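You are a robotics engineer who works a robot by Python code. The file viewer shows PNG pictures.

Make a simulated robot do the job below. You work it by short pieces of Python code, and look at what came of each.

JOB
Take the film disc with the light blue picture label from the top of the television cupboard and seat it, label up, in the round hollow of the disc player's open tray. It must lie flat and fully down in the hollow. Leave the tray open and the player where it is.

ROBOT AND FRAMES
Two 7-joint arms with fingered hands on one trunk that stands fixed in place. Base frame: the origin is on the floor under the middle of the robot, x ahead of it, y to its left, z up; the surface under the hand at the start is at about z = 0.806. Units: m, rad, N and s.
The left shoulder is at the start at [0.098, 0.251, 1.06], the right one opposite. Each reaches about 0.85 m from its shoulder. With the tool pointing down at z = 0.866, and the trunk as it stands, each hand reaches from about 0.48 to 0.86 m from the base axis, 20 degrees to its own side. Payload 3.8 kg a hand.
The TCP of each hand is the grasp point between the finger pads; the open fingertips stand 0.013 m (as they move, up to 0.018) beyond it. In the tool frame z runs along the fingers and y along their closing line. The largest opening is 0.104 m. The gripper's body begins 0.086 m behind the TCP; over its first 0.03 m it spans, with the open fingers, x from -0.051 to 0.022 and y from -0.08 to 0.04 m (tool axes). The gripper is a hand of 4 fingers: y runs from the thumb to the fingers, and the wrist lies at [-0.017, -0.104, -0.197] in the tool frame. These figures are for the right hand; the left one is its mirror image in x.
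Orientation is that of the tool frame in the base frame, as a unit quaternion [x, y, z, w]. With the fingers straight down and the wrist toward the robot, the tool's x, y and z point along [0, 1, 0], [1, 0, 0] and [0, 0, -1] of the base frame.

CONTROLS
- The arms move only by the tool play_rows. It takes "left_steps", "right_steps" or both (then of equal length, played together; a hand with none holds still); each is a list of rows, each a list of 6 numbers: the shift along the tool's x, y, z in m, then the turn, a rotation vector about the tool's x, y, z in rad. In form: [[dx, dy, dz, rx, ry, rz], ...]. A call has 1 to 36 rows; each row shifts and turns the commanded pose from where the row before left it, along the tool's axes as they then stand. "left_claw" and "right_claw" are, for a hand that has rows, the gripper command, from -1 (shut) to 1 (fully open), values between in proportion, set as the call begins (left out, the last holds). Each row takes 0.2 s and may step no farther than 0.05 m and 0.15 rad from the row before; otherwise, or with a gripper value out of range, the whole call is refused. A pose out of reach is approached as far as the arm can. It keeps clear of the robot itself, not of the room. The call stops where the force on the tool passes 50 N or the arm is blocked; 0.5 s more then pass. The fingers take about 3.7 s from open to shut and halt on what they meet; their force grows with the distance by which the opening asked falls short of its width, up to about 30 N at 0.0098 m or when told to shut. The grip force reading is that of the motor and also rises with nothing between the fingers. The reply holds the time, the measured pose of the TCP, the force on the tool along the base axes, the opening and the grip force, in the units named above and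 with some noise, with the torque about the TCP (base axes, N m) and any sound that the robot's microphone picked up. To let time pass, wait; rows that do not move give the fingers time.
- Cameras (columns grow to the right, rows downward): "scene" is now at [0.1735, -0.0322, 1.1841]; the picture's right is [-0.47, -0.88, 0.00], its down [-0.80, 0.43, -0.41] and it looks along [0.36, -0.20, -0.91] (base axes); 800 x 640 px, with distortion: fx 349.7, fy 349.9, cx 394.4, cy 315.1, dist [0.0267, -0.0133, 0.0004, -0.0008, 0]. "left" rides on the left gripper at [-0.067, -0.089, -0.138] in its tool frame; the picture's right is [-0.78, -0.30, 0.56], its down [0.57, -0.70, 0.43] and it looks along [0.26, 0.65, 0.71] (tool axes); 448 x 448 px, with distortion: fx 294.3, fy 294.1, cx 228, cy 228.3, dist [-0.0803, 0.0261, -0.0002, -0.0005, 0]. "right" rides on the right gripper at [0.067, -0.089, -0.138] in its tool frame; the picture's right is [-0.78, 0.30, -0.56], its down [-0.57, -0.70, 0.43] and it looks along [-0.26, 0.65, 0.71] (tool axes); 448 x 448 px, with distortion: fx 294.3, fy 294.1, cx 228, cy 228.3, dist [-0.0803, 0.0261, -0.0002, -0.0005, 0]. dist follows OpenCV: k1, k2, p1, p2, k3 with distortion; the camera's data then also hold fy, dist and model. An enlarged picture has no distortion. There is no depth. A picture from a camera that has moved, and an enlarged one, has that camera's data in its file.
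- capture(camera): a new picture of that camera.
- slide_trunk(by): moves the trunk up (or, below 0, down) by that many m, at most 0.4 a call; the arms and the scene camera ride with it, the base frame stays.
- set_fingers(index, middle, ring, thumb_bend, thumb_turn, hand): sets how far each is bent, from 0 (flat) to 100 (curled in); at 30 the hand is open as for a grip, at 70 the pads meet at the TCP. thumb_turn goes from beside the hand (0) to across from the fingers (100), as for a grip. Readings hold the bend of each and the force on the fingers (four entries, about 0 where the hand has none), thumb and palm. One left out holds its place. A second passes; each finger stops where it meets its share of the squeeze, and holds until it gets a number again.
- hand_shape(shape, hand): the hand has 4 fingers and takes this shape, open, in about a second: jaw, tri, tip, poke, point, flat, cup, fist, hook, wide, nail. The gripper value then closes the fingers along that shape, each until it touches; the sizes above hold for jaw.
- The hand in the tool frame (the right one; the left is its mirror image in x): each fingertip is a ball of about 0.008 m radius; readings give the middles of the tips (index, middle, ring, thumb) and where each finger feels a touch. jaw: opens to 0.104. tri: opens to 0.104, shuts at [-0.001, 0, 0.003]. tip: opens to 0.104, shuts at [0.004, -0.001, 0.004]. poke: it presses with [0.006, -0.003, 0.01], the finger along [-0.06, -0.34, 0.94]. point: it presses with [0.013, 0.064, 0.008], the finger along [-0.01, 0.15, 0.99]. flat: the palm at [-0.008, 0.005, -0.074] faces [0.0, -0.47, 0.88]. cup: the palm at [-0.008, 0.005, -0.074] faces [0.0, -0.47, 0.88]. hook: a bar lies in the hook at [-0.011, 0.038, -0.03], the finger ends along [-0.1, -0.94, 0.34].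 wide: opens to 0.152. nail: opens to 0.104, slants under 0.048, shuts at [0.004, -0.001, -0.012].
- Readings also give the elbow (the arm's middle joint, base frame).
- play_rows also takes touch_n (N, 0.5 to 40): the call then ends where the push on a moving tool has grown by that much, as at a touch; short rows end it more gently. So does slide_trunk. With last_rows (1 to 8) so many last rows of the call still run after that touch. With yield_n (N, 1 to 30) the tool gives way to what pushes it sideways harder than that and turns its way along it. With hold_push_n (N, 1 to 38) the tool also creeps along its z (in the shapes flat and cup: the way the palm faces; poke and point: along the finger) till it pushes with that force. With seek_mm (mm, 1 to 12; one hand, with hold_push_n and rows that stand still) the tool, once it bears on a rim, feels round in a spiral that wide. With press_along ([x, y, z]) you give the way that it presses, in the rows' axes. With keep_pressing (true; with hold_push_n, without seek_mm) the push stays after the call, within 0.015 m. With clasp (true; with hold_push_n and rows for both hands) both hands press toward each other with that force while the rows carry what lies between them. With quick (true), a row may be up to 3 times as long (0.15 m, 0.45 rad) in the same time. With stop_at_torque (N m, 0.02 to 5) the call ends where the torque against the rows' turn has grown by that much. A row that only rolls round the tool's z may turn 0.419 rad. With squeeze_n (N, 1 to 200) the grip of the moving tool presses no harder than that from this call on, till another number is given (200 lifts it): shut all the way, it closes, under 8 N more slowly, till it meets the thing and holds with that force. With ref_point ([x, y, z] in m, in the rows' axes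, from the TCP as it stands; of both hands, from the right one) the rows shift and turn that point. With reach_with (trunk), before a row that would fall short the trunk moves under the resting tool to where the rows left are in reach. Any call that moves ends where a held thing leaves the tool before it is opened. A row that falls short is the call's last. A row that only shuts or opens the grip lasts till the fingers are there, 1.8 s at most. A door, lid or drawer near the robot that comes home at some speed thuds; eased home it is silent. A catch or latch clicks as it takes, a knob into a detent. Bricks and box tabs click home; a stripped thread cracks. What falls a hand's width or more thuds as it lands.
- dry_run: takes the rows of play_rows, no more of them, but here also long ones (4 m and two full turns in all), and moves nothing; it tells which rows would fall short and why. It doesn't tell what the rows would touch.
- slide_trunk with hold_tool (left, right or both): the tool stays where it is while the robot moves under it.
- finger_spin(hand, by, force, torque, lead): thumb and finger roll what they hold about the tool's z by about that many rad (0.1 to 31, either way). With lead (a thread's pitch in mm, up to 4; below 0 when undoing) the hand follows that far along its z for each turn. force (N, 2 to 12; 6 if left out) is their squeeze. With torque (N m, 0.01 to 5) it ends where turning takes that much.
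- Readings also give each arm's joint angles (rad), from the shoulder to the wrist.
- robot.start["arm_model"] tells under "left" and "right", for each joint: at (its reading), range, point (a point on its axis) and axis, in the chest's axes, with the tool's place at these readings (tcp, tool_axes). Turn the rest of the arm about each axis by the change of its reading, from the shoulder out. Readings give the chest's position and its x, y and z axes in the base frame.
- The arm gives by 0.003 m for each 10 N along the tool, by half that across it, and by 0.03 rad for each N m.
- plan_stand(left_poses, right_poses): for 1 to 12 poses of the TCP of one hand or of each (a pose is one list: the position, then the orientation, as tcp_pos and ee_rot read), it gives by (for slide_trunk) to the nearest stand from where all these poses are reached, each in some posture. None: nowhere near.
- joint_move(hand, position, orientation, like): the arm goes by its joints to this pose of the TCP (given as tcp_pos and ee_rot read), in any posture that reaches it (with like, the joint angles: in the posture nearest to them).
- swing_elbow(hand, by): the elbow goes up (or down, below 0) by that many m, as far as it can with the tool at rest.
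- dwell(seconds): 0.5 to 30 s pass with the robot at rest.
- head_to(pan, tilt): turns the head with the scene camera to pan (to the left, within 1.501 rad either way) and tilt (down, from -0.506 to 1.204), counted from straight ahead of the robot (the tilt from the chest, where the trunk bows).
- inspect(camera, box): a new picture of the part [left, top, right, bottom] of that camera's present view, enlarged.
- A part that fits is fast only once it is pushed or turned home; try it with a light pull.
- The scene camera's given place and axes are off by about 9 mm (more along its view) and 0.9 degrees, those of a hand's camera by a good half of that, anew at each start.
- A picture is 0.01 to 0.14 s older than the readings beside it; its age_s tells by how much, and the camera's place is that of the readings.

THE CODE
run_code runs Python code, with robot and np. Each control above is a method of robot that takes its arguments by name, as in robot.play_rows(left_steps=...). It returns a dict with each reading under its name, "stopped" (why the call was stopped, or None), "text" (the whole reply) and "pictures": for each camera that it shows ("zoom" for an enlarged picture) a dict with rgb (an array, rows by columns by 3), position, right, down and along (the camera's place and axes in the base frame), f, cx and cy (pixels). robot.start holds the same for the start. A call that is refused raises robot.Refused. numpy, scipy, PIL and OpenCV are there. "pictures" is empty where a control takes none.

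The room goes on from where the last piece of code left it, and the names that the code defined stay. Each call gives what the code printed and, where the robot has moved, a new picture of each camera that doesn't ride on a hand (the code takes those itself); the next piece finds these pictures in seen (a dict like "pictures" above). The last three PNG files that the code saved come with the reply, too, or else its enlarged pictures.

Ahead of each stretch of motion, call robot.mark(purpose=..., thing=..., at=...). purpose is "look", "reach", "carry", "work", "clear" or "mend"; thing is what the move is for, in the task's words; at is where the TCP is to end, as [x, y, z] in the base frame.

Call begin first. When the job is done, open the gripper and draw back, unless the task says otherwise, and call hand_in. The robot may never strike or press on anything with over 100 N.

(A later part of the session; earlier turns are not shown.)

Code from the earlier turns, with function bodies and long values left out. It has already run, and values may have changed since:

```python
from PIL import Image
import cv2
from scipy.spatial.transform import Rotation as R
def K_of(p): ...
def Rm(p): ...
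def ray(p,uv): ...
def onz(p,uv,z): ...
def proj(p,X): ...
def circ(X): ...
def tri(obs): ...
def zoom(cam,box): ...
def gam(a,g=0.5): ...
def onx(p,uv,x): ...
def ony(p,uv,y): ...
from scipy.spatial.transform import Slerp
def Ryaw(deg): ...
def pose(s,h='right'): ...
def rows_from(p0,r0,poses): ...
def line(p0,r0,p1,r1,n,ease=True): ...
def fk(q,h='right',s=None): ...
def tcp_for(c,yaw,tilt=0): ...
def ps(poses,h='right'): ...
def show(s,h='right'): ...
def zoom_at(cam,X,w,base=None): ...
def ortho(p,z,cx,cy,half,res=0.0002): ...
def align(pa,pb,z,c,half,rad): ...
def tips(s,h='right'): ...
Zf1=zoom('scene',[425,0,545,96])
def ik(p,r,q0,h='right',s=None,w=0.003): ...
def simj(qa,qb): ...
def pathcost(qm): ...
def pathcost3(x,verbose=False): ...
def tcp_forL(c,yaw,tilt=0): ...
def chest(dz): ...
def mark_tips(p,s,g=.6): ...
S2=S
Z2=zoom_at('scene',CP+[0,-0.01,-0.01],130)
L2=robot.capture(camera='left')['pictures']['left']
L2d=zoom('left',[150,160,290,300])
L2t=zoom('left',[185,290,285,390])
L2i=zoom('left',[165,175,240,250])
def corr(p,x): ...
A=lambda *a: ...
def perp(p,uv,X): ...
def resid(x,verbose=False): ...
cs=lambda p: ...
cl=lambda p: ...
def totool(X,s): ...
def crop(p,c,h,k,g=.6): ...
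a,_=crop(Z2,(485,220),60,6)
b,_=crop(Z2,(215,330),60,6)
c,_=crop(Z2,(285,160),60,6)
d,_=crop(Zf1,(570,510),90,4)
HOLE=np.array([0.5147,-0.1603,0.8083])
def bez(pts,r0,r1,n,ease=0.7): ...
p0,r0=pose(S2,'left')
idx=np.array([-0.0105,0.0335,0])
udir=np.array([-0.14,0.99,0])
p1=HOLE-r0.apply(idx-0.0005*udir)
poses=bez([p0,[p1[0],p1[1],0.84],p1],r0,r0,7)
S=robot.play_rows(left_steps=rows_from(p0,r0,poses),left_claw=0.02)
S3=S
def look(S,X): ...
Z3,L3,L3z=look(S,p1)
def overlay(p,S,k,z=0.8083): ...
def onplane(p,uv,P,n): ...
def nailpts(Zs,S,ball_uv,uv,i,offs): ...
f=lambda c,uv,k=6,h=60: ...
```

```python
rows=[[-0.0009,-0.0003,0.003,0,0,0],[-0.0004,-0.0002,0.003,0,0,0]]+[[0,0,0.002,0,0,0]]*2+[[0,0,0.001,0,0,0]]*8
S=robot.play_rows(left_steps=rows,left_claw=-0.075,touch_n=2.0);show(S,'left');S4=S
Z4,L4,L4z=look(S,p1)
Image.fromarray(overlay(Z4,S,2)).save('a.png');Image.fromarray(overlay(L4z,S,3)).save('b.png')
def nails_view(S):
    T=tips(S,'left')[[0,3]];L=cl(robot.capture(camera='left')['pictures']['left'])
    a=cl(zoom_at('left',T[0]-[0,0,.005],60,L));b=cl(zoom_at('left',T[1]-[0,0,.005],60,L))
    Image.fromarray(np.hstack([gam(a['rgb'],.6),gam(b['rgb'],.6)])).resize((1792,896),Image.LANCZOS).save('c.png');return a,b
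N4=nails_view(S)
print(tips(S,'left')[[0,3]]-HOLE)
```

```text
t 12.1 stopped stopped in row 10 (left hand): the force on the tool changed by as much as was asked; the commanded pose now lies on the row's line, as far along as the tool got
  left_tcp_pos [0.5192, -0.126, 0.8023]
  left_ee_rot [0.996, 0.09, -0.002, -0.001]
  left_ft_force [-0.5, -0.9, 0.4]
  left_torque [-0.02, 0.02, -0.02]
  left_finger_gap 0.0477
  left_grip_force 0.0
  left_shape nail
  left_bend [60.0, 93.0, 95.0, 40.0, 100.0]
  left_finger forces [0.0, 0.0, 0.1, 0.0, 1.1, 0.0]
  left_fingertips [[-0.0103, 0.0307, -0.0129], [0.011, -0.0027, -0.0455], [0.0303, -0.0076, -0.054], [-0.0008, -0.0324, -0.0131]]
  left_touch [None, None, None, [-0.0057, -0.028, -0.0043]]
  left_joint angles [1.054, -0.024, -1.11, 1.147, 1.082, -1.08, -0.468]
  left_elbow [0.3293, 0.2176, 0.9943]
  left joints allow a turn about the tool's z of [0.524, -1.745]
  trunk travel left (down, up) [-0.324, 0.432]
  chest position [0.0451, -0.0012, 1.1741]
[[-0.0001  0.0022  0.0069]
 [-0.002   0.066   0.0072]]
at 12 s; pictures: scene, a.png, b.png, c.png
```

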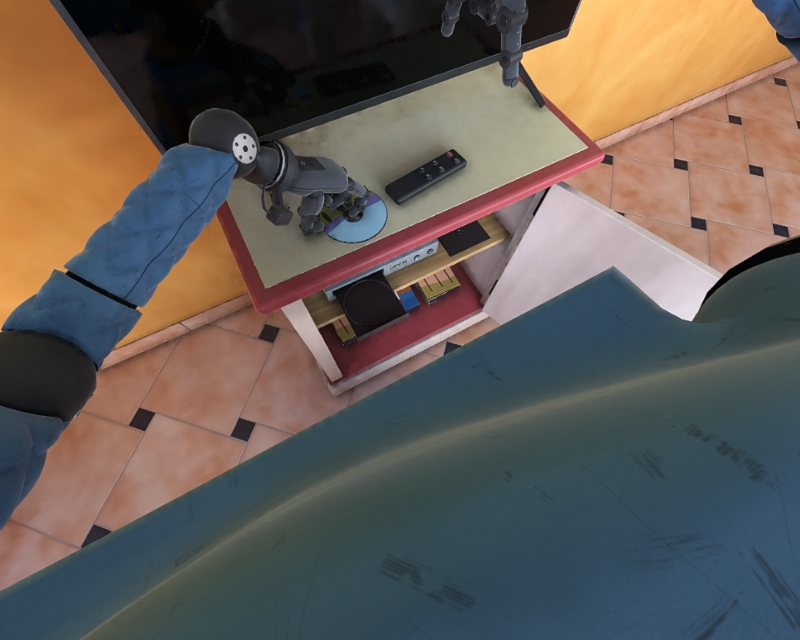

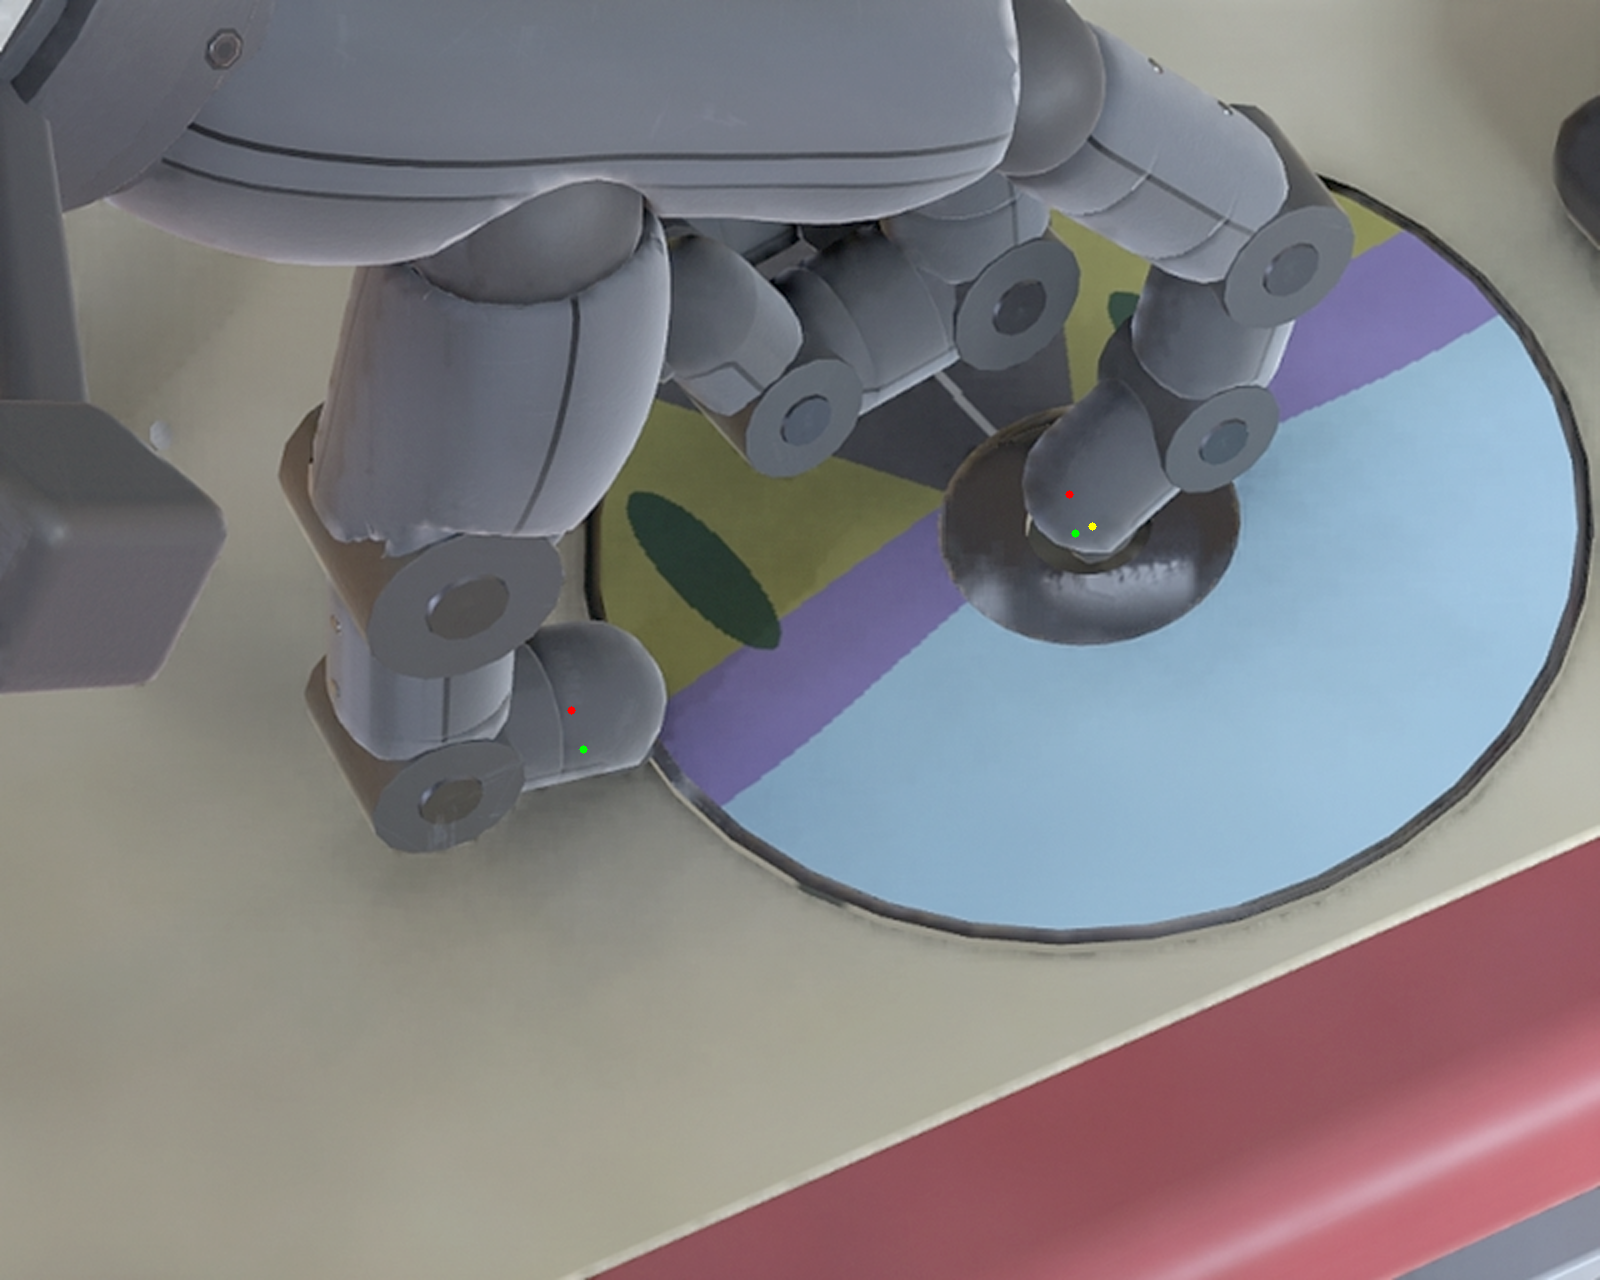

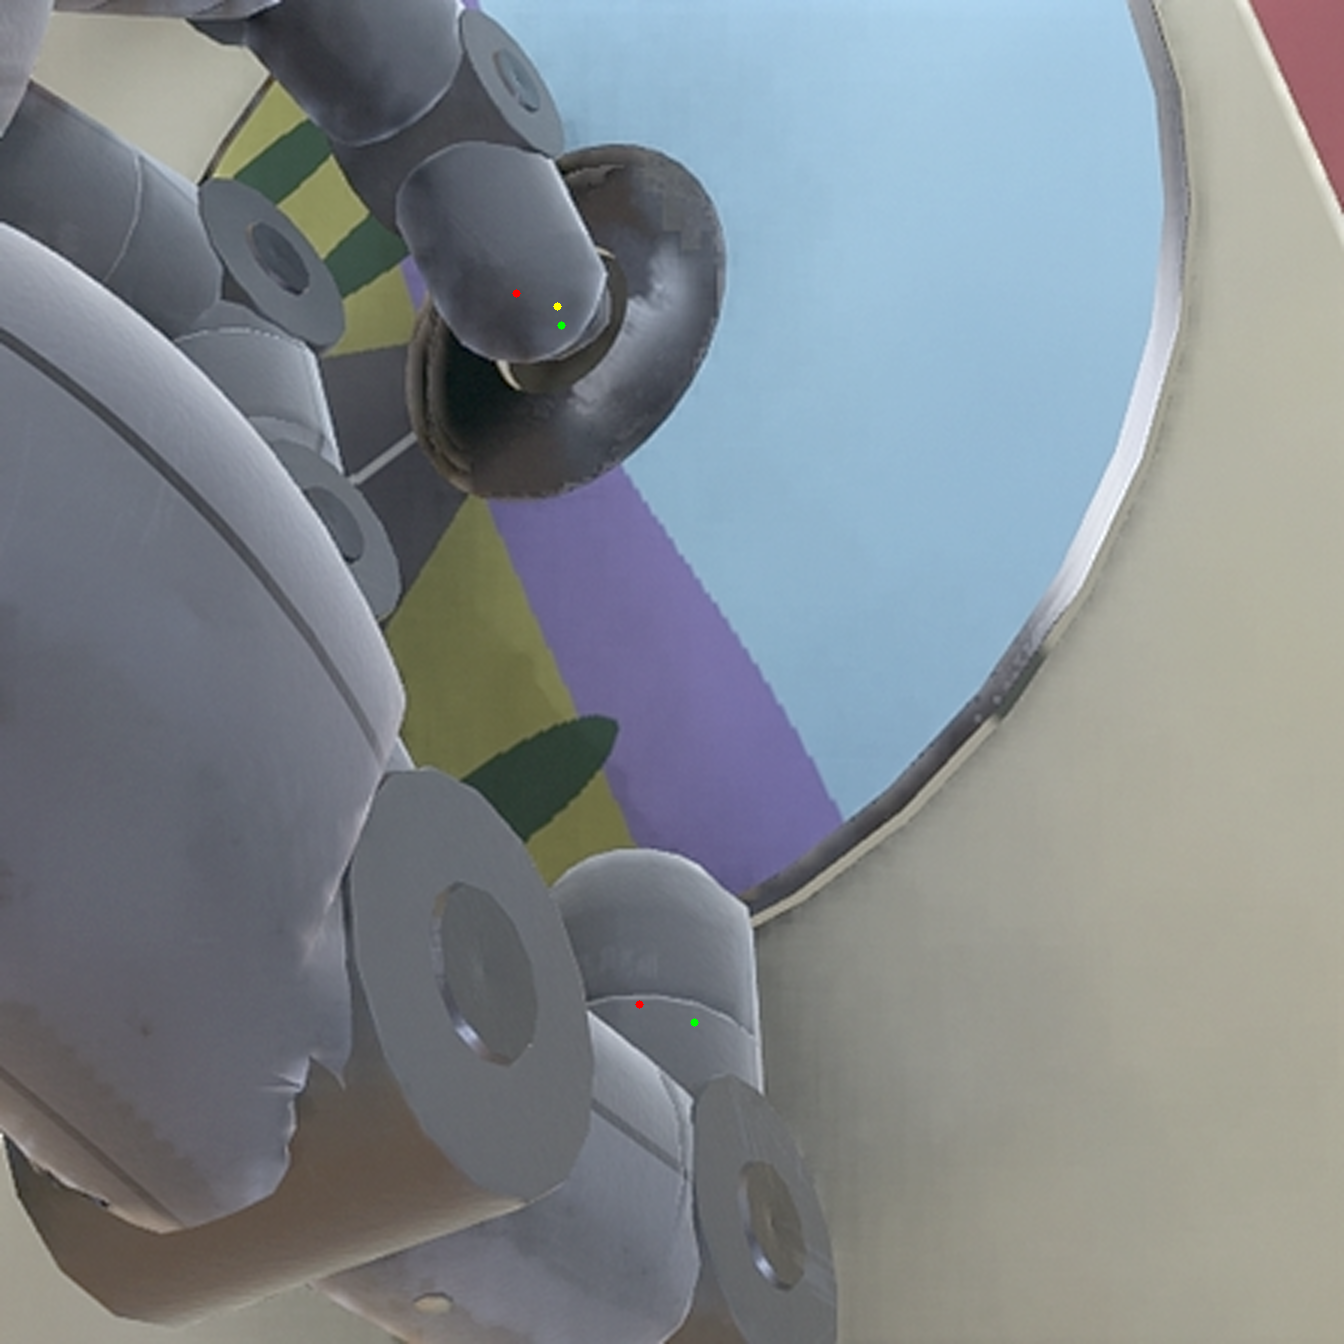

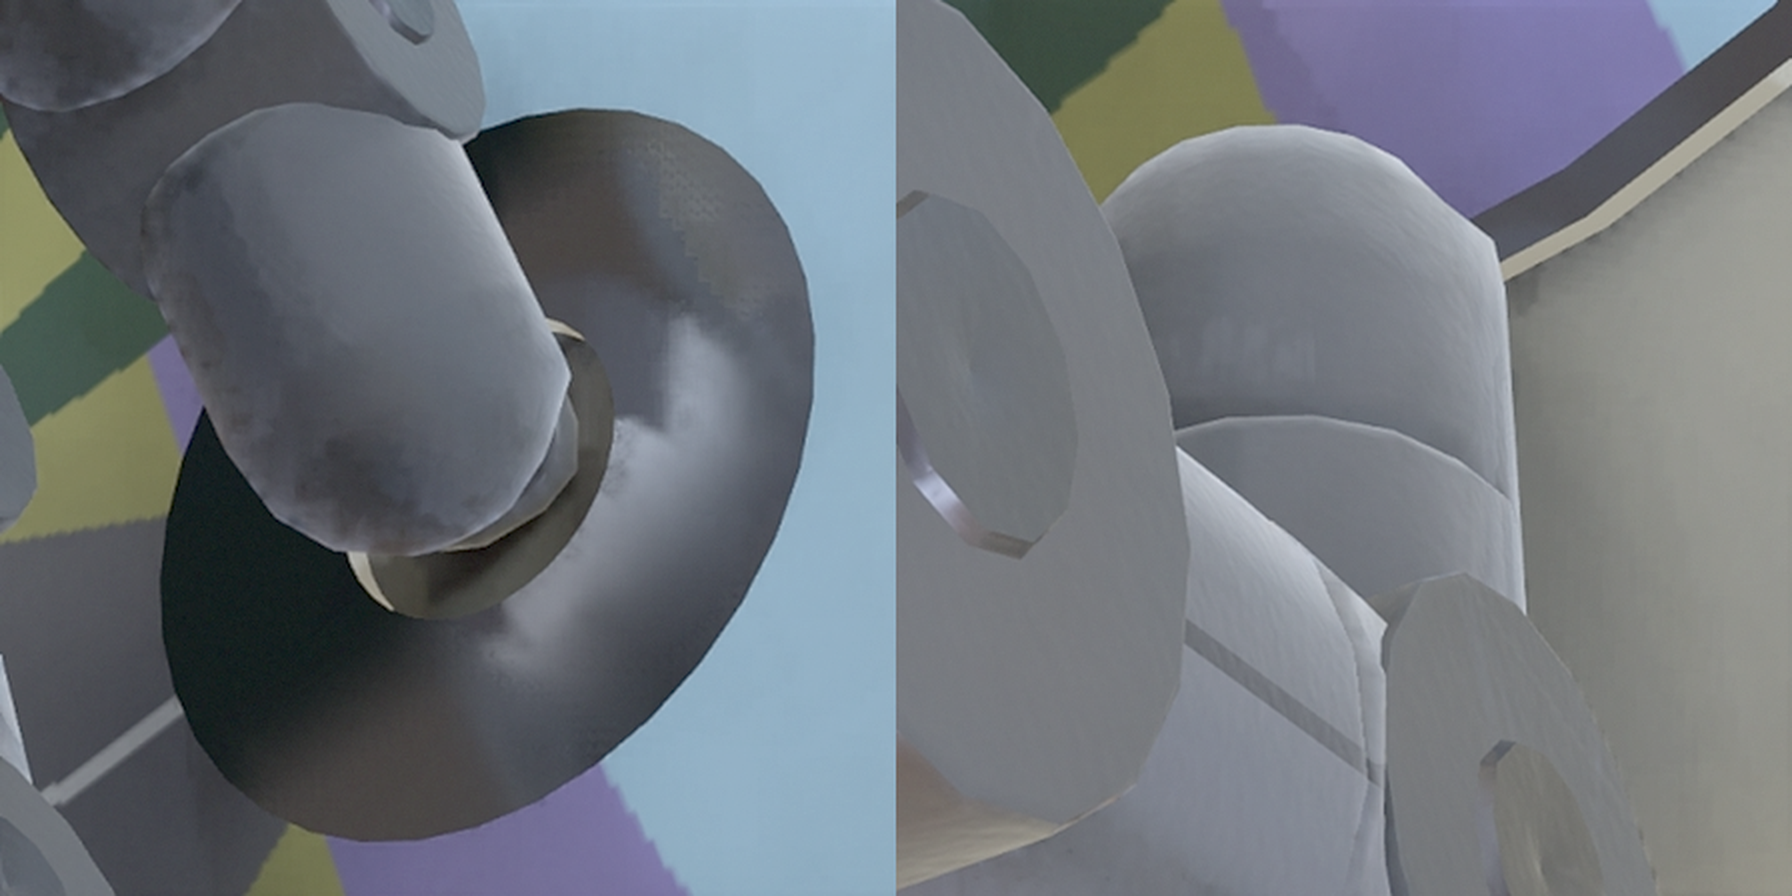

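```python
Z6=[[0,0,0,0,0,0]]
def brief(s):
    print('t',s['time'],s['stopped'],'pos',s['left_tcp_pos'],'F',s['left_ft_force'],'gap',s['left_finger_gap'],'grip',s['left_grip_force'],'ff',s['left_finger forces'],'\n   tips',s['left_fingertips'][0],s['left_fingertips'][3],'touch',s.get('left_touch'),{k:v for k,v in s.items() if 'sound' in k or 'heard' in k})
S=robot.play_rows(left_steps=Z6*3,hold_push_n=3.5);brief(S)
ff=S['left_finger forces']
if ff[0]>0.3 and ff[4]>0.3:
    S=robot.play_rows(left_steps=Z6*3,left_claw=-1,squeeze_n=5,hold_push_n=3);brief(S)
S5=S
Z5,L5,L5z=look(S,p1)
Image.fromarray(overlay(Z5,S,2)).save('a.png');Image.fromarray(overlay(L5z,S,3)).save('b.png');N5=nails_view(S)
```

```text
t 13.1 None pos [0.5177, -0.1265, 0.8035] F [0.4, 1.0, 4.4] gap 0.0484 grip 0.0 ff [0.0, 0.1, 0.1, 0.1, 5.0, 0.1] 
   tips [-0.0103, 0.0307, -0.0129] [-0.0005, -0.0331, -0.0133] touch [None, None, None, [-0.0056, -0.0283, -0.0035]] {}
at 13 s; pictures: scene, a.png, b.png, c.png
```

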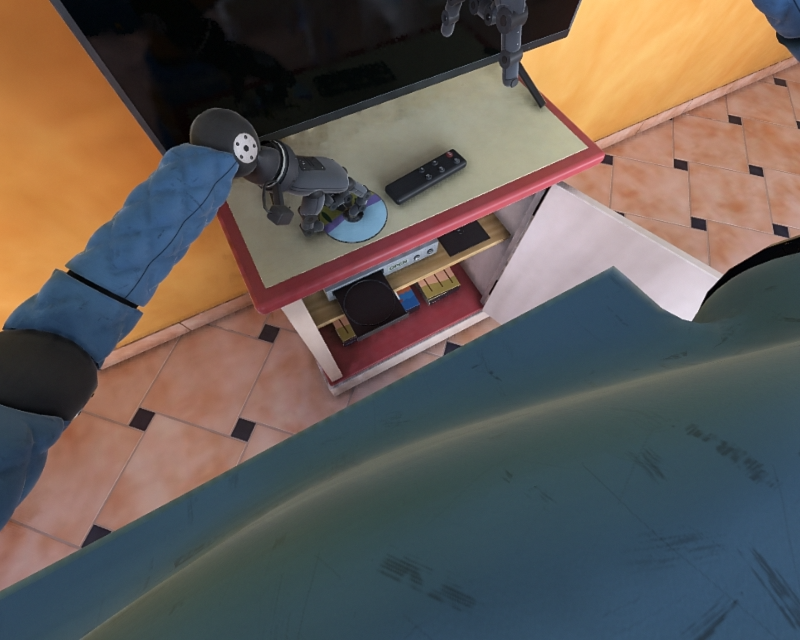

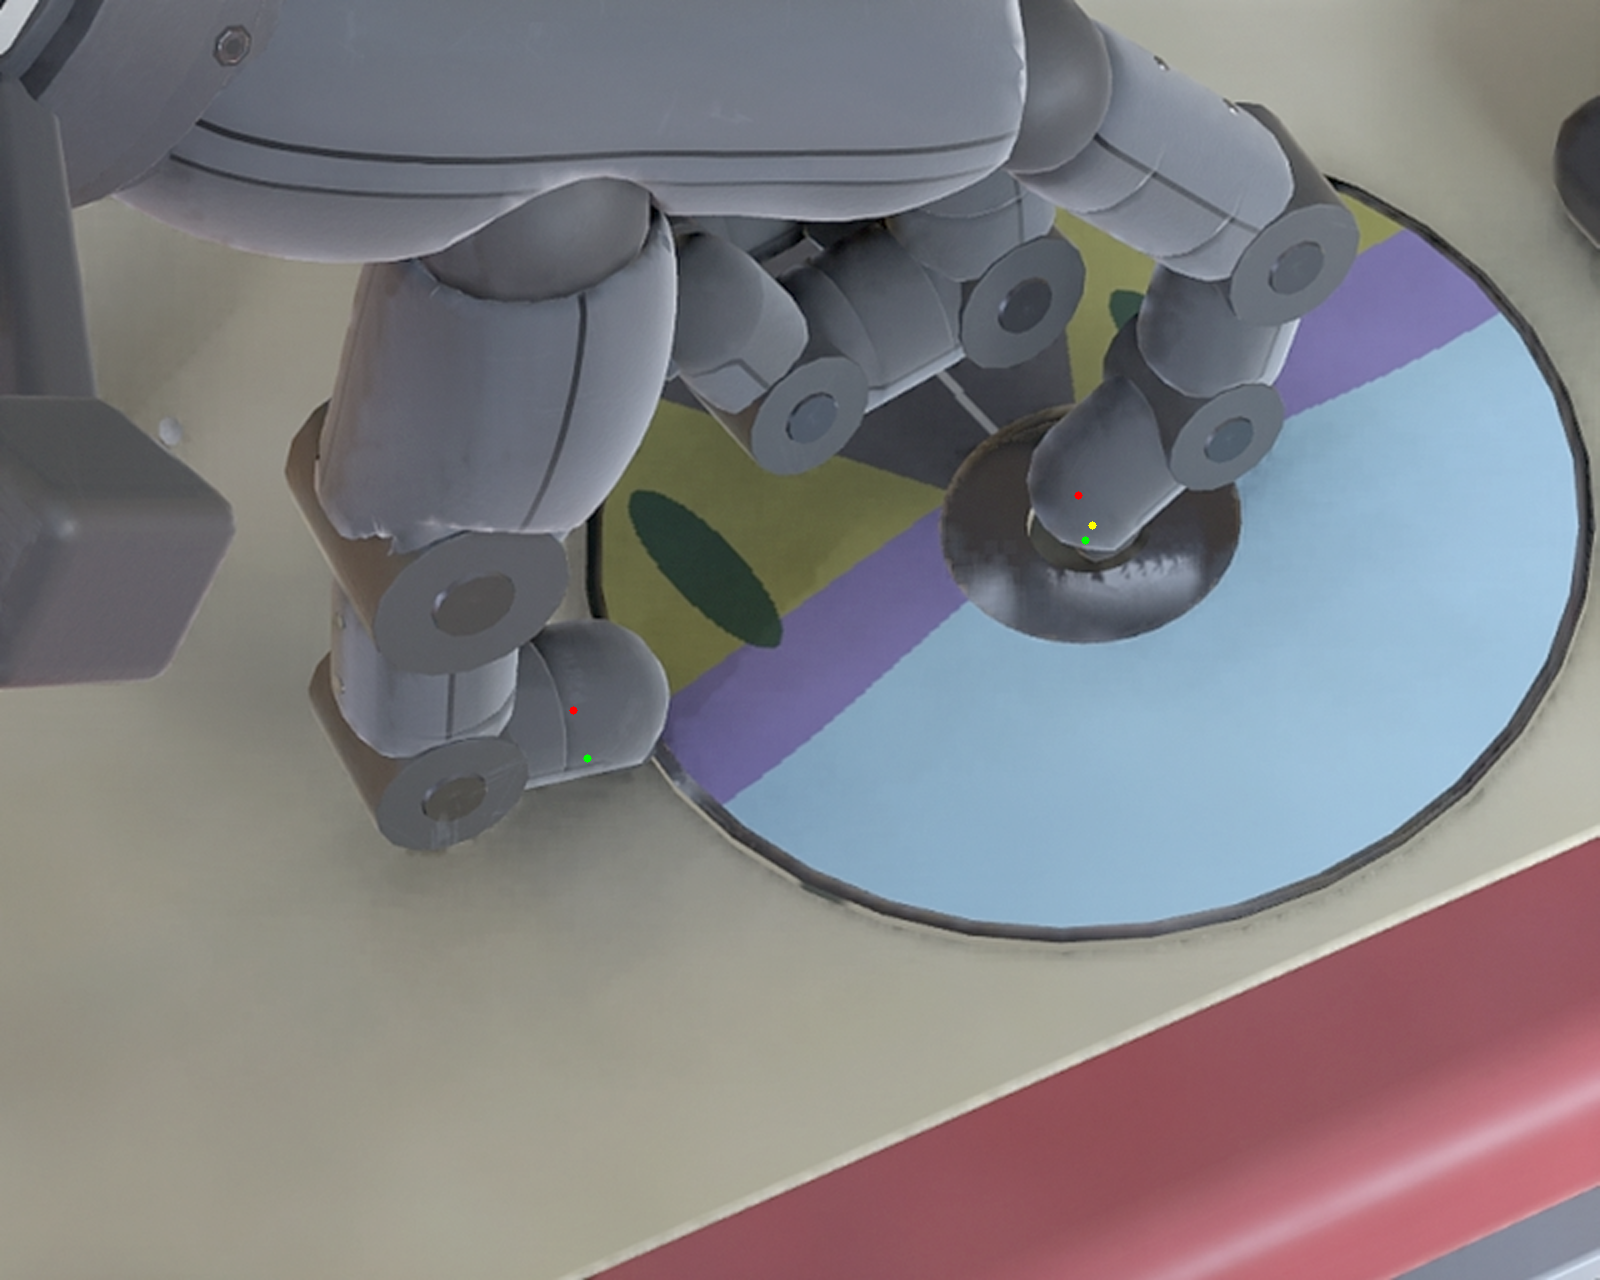

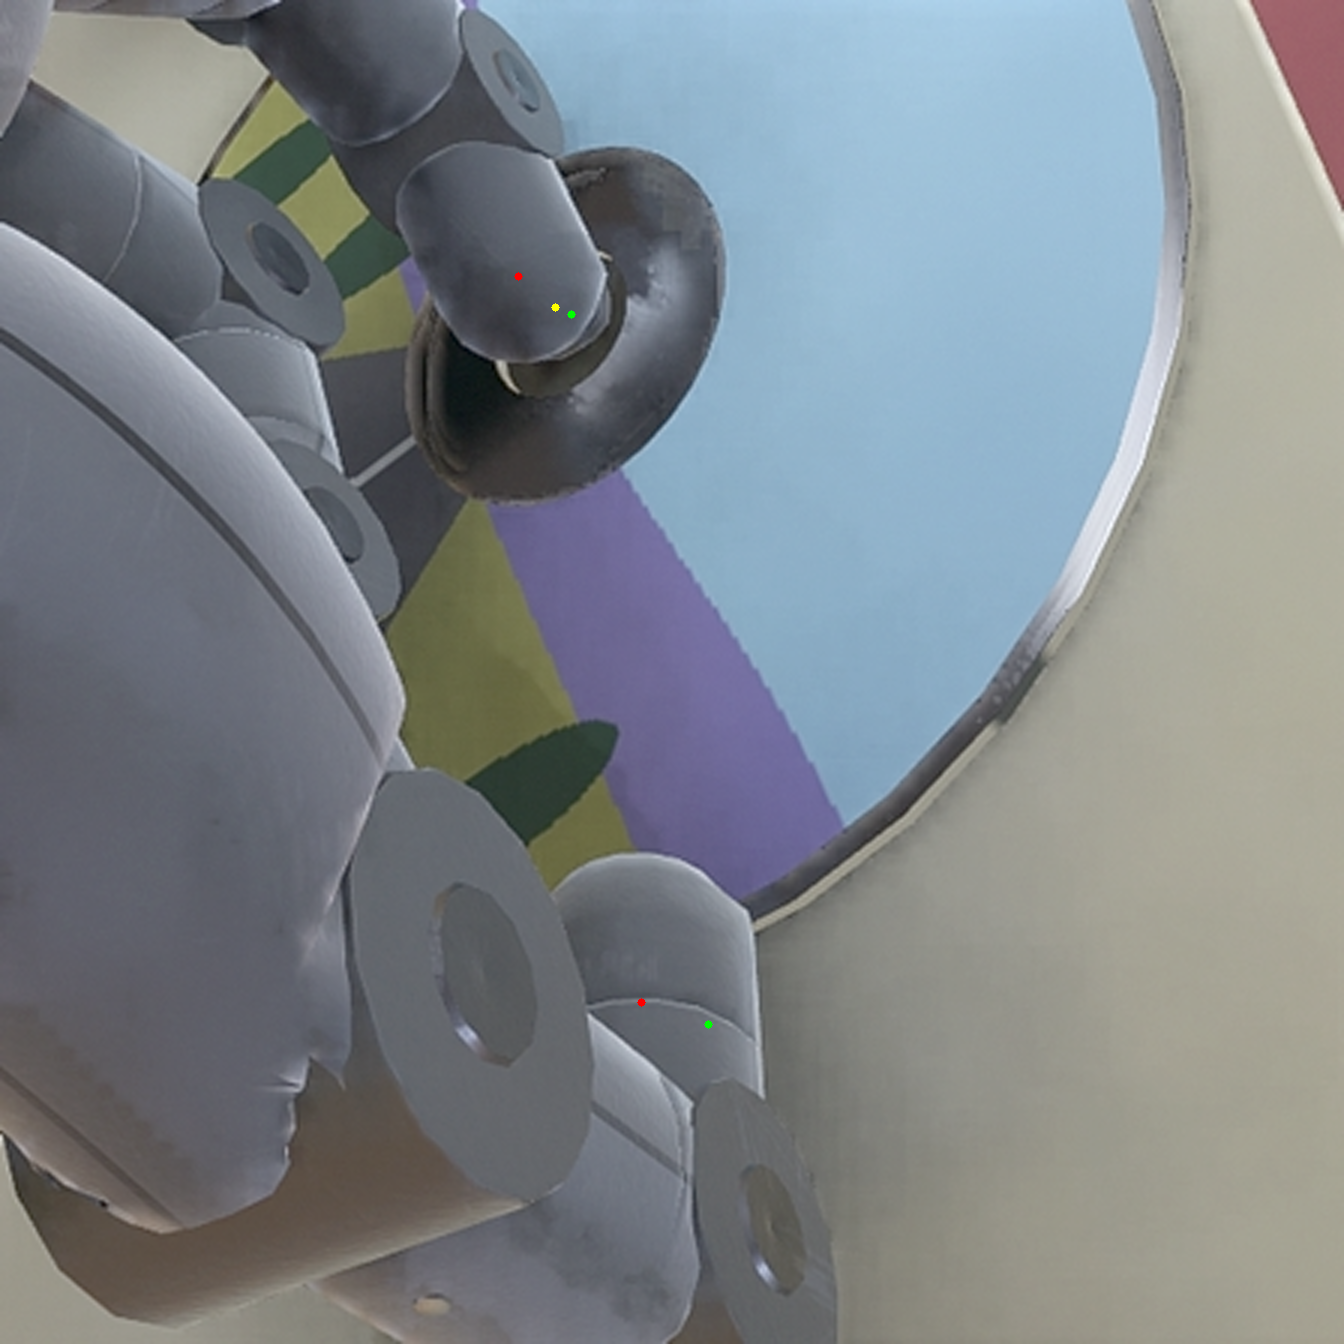

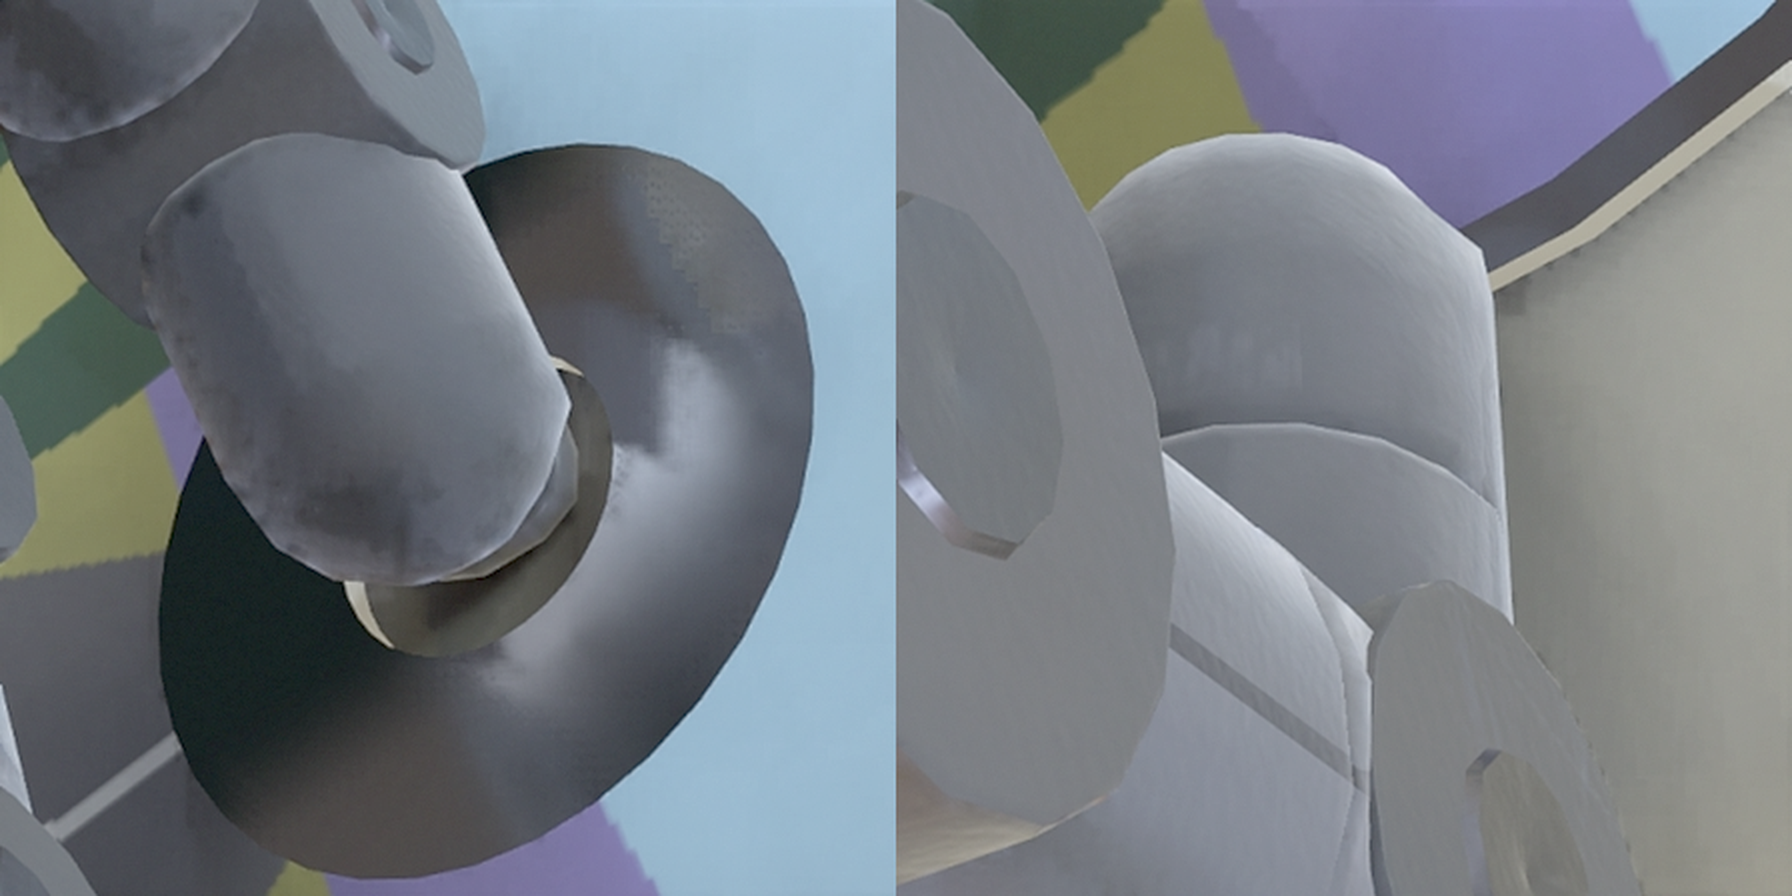

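```python
for th in (0.011,0.005,0.005):
    S=robot.play_rows(left_steps=[[0,0,0,th,0,0]]*2,ref_point=[-0.005,-0.028,-0.0035],hold_push_n=3.5);brief(S)
    if S['left_finger forces'][0]>0.5: break
print(S['left_ee_rot'])
N6=nails_view(S);S6=S
```

```text
t 14.0 None pos [0.5179, -0.1266, 0.8034] F [-0.6, -0.1, 3.0] gap 0.0484 grip 0.1 ff [0.0, 0.0, 0.1, 0.1, 3.5, 0.1] 
   tips [-0.0103, 0.0307, -0.0129] [-0.002, -0.0328, -0.0121] touch [None, None, None, [-0.0061, -0.028, -0.0032]] {}
t 14.6 None pos [0.5176, -0.1263, 0.8032] F [-1.1, -0.6, 3.3] gap 0.0483 grip 0.1 ff [0.9, 0.0, 0.0, 0.0, 2.4, 0.0] 
   tips [-0.0103, 0.0307, -0.0129] [-0.0002, -0.0334, -0.0139] touch [[-0.0134, 0.0276, -0.003], None, None, [-0.0063, -0.0283, -0.0027]] {}
[0.996, 0.088, 0.0, -0.014]
at 15 s; pictures: scene, c.png
```

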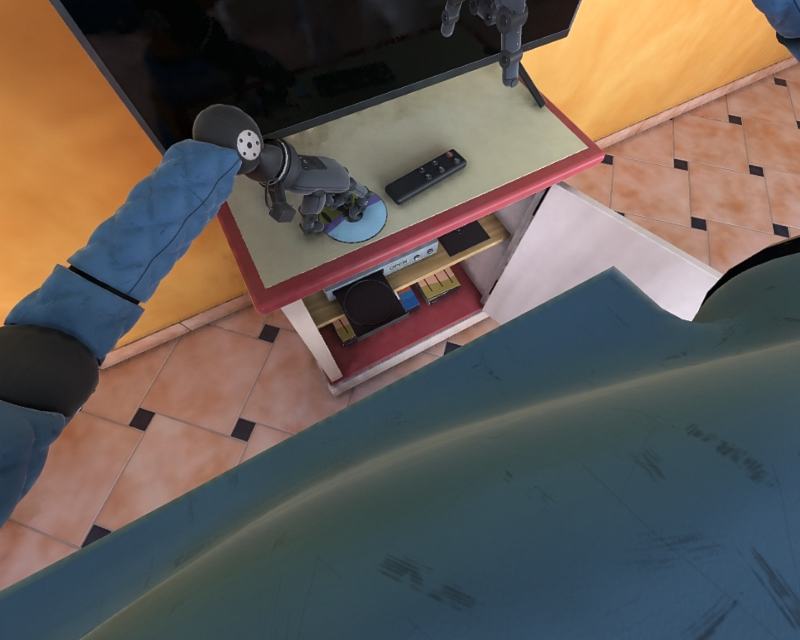

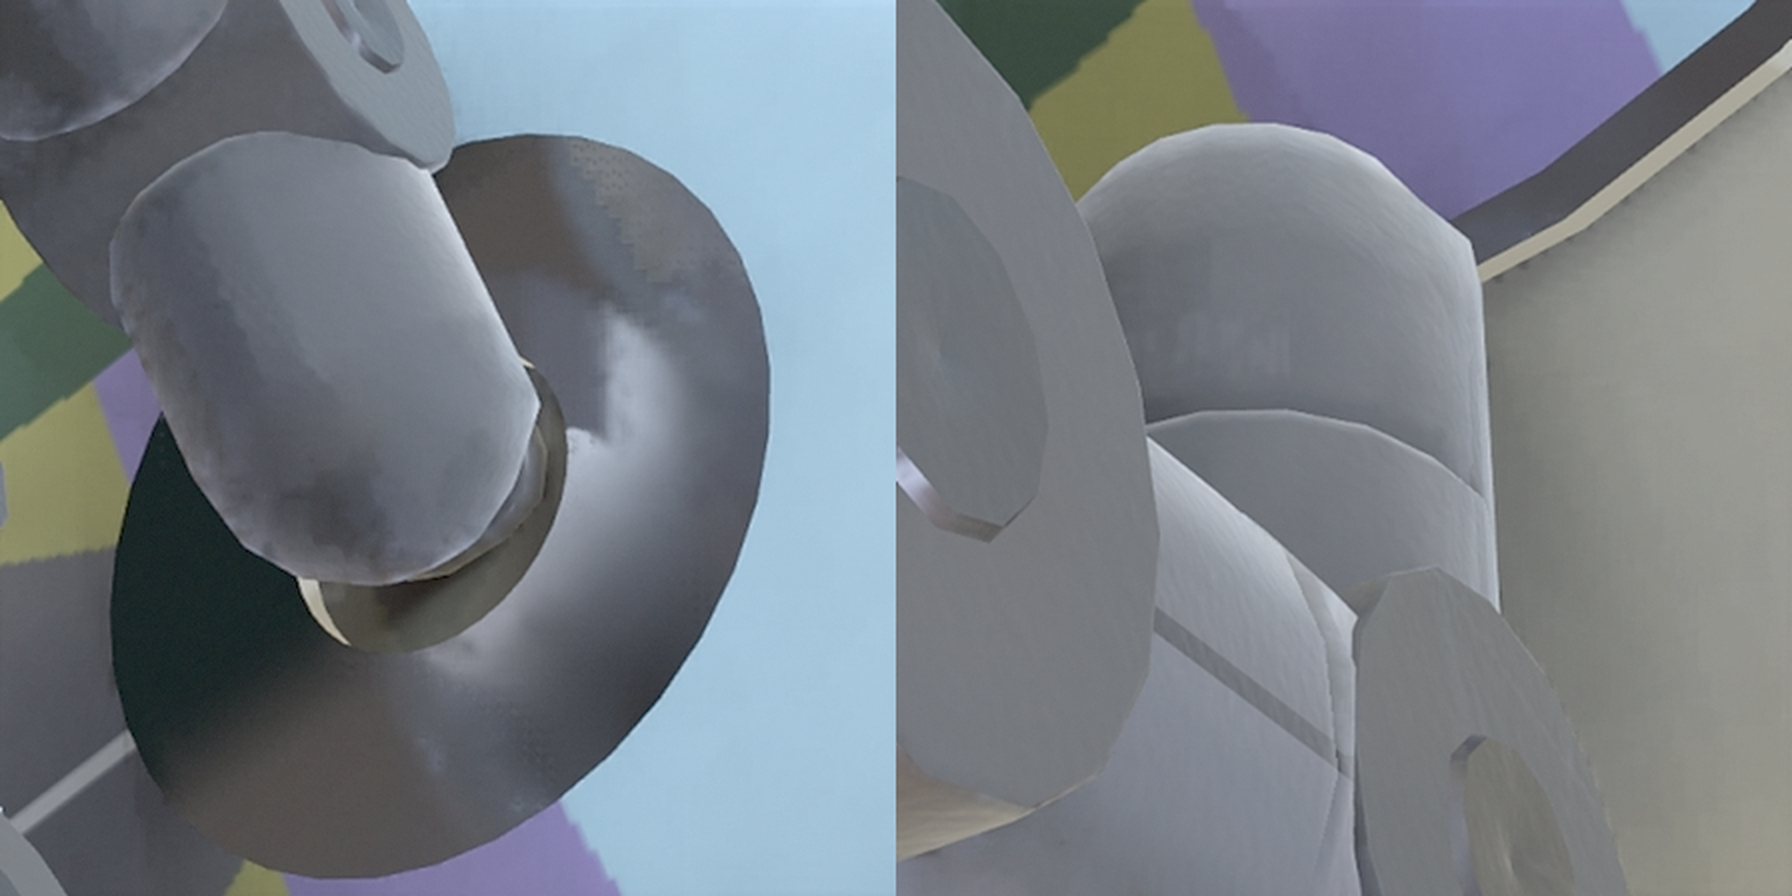

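```python
S=robot.play_rows(left_steps=Z6*2,left_claw=-1,squeeze_n=5,hold_push_n=3);brief(S);S7=S
Z7,L7,L7z=look(S,p1)
Image.fromarray(overlay(Z7,S,2)).save('a.png');Image.fromarray(overlay(L7z,S,3)).save('b.png');N7=nails_view(S)
```

```text
t 17.1 None pos [0.519, -0.1254, 0.8022] F [-0.4, -0.2, 2.3] gap 0.032 grip 5.2 ff [1.0, 0.1, 0.0, 0.0, 2.4, 0.0] 
   tips [-0.0102, 0.0228, -0.013] [-0.0012, -0.0206, -0.0138] touch [[-0.0076, 0.018, -0.0062], None, None, [-0.0021, -0.0184, -0.005]] {}
at 17 s; pictures: scene, a.png, b.png, c.png
```

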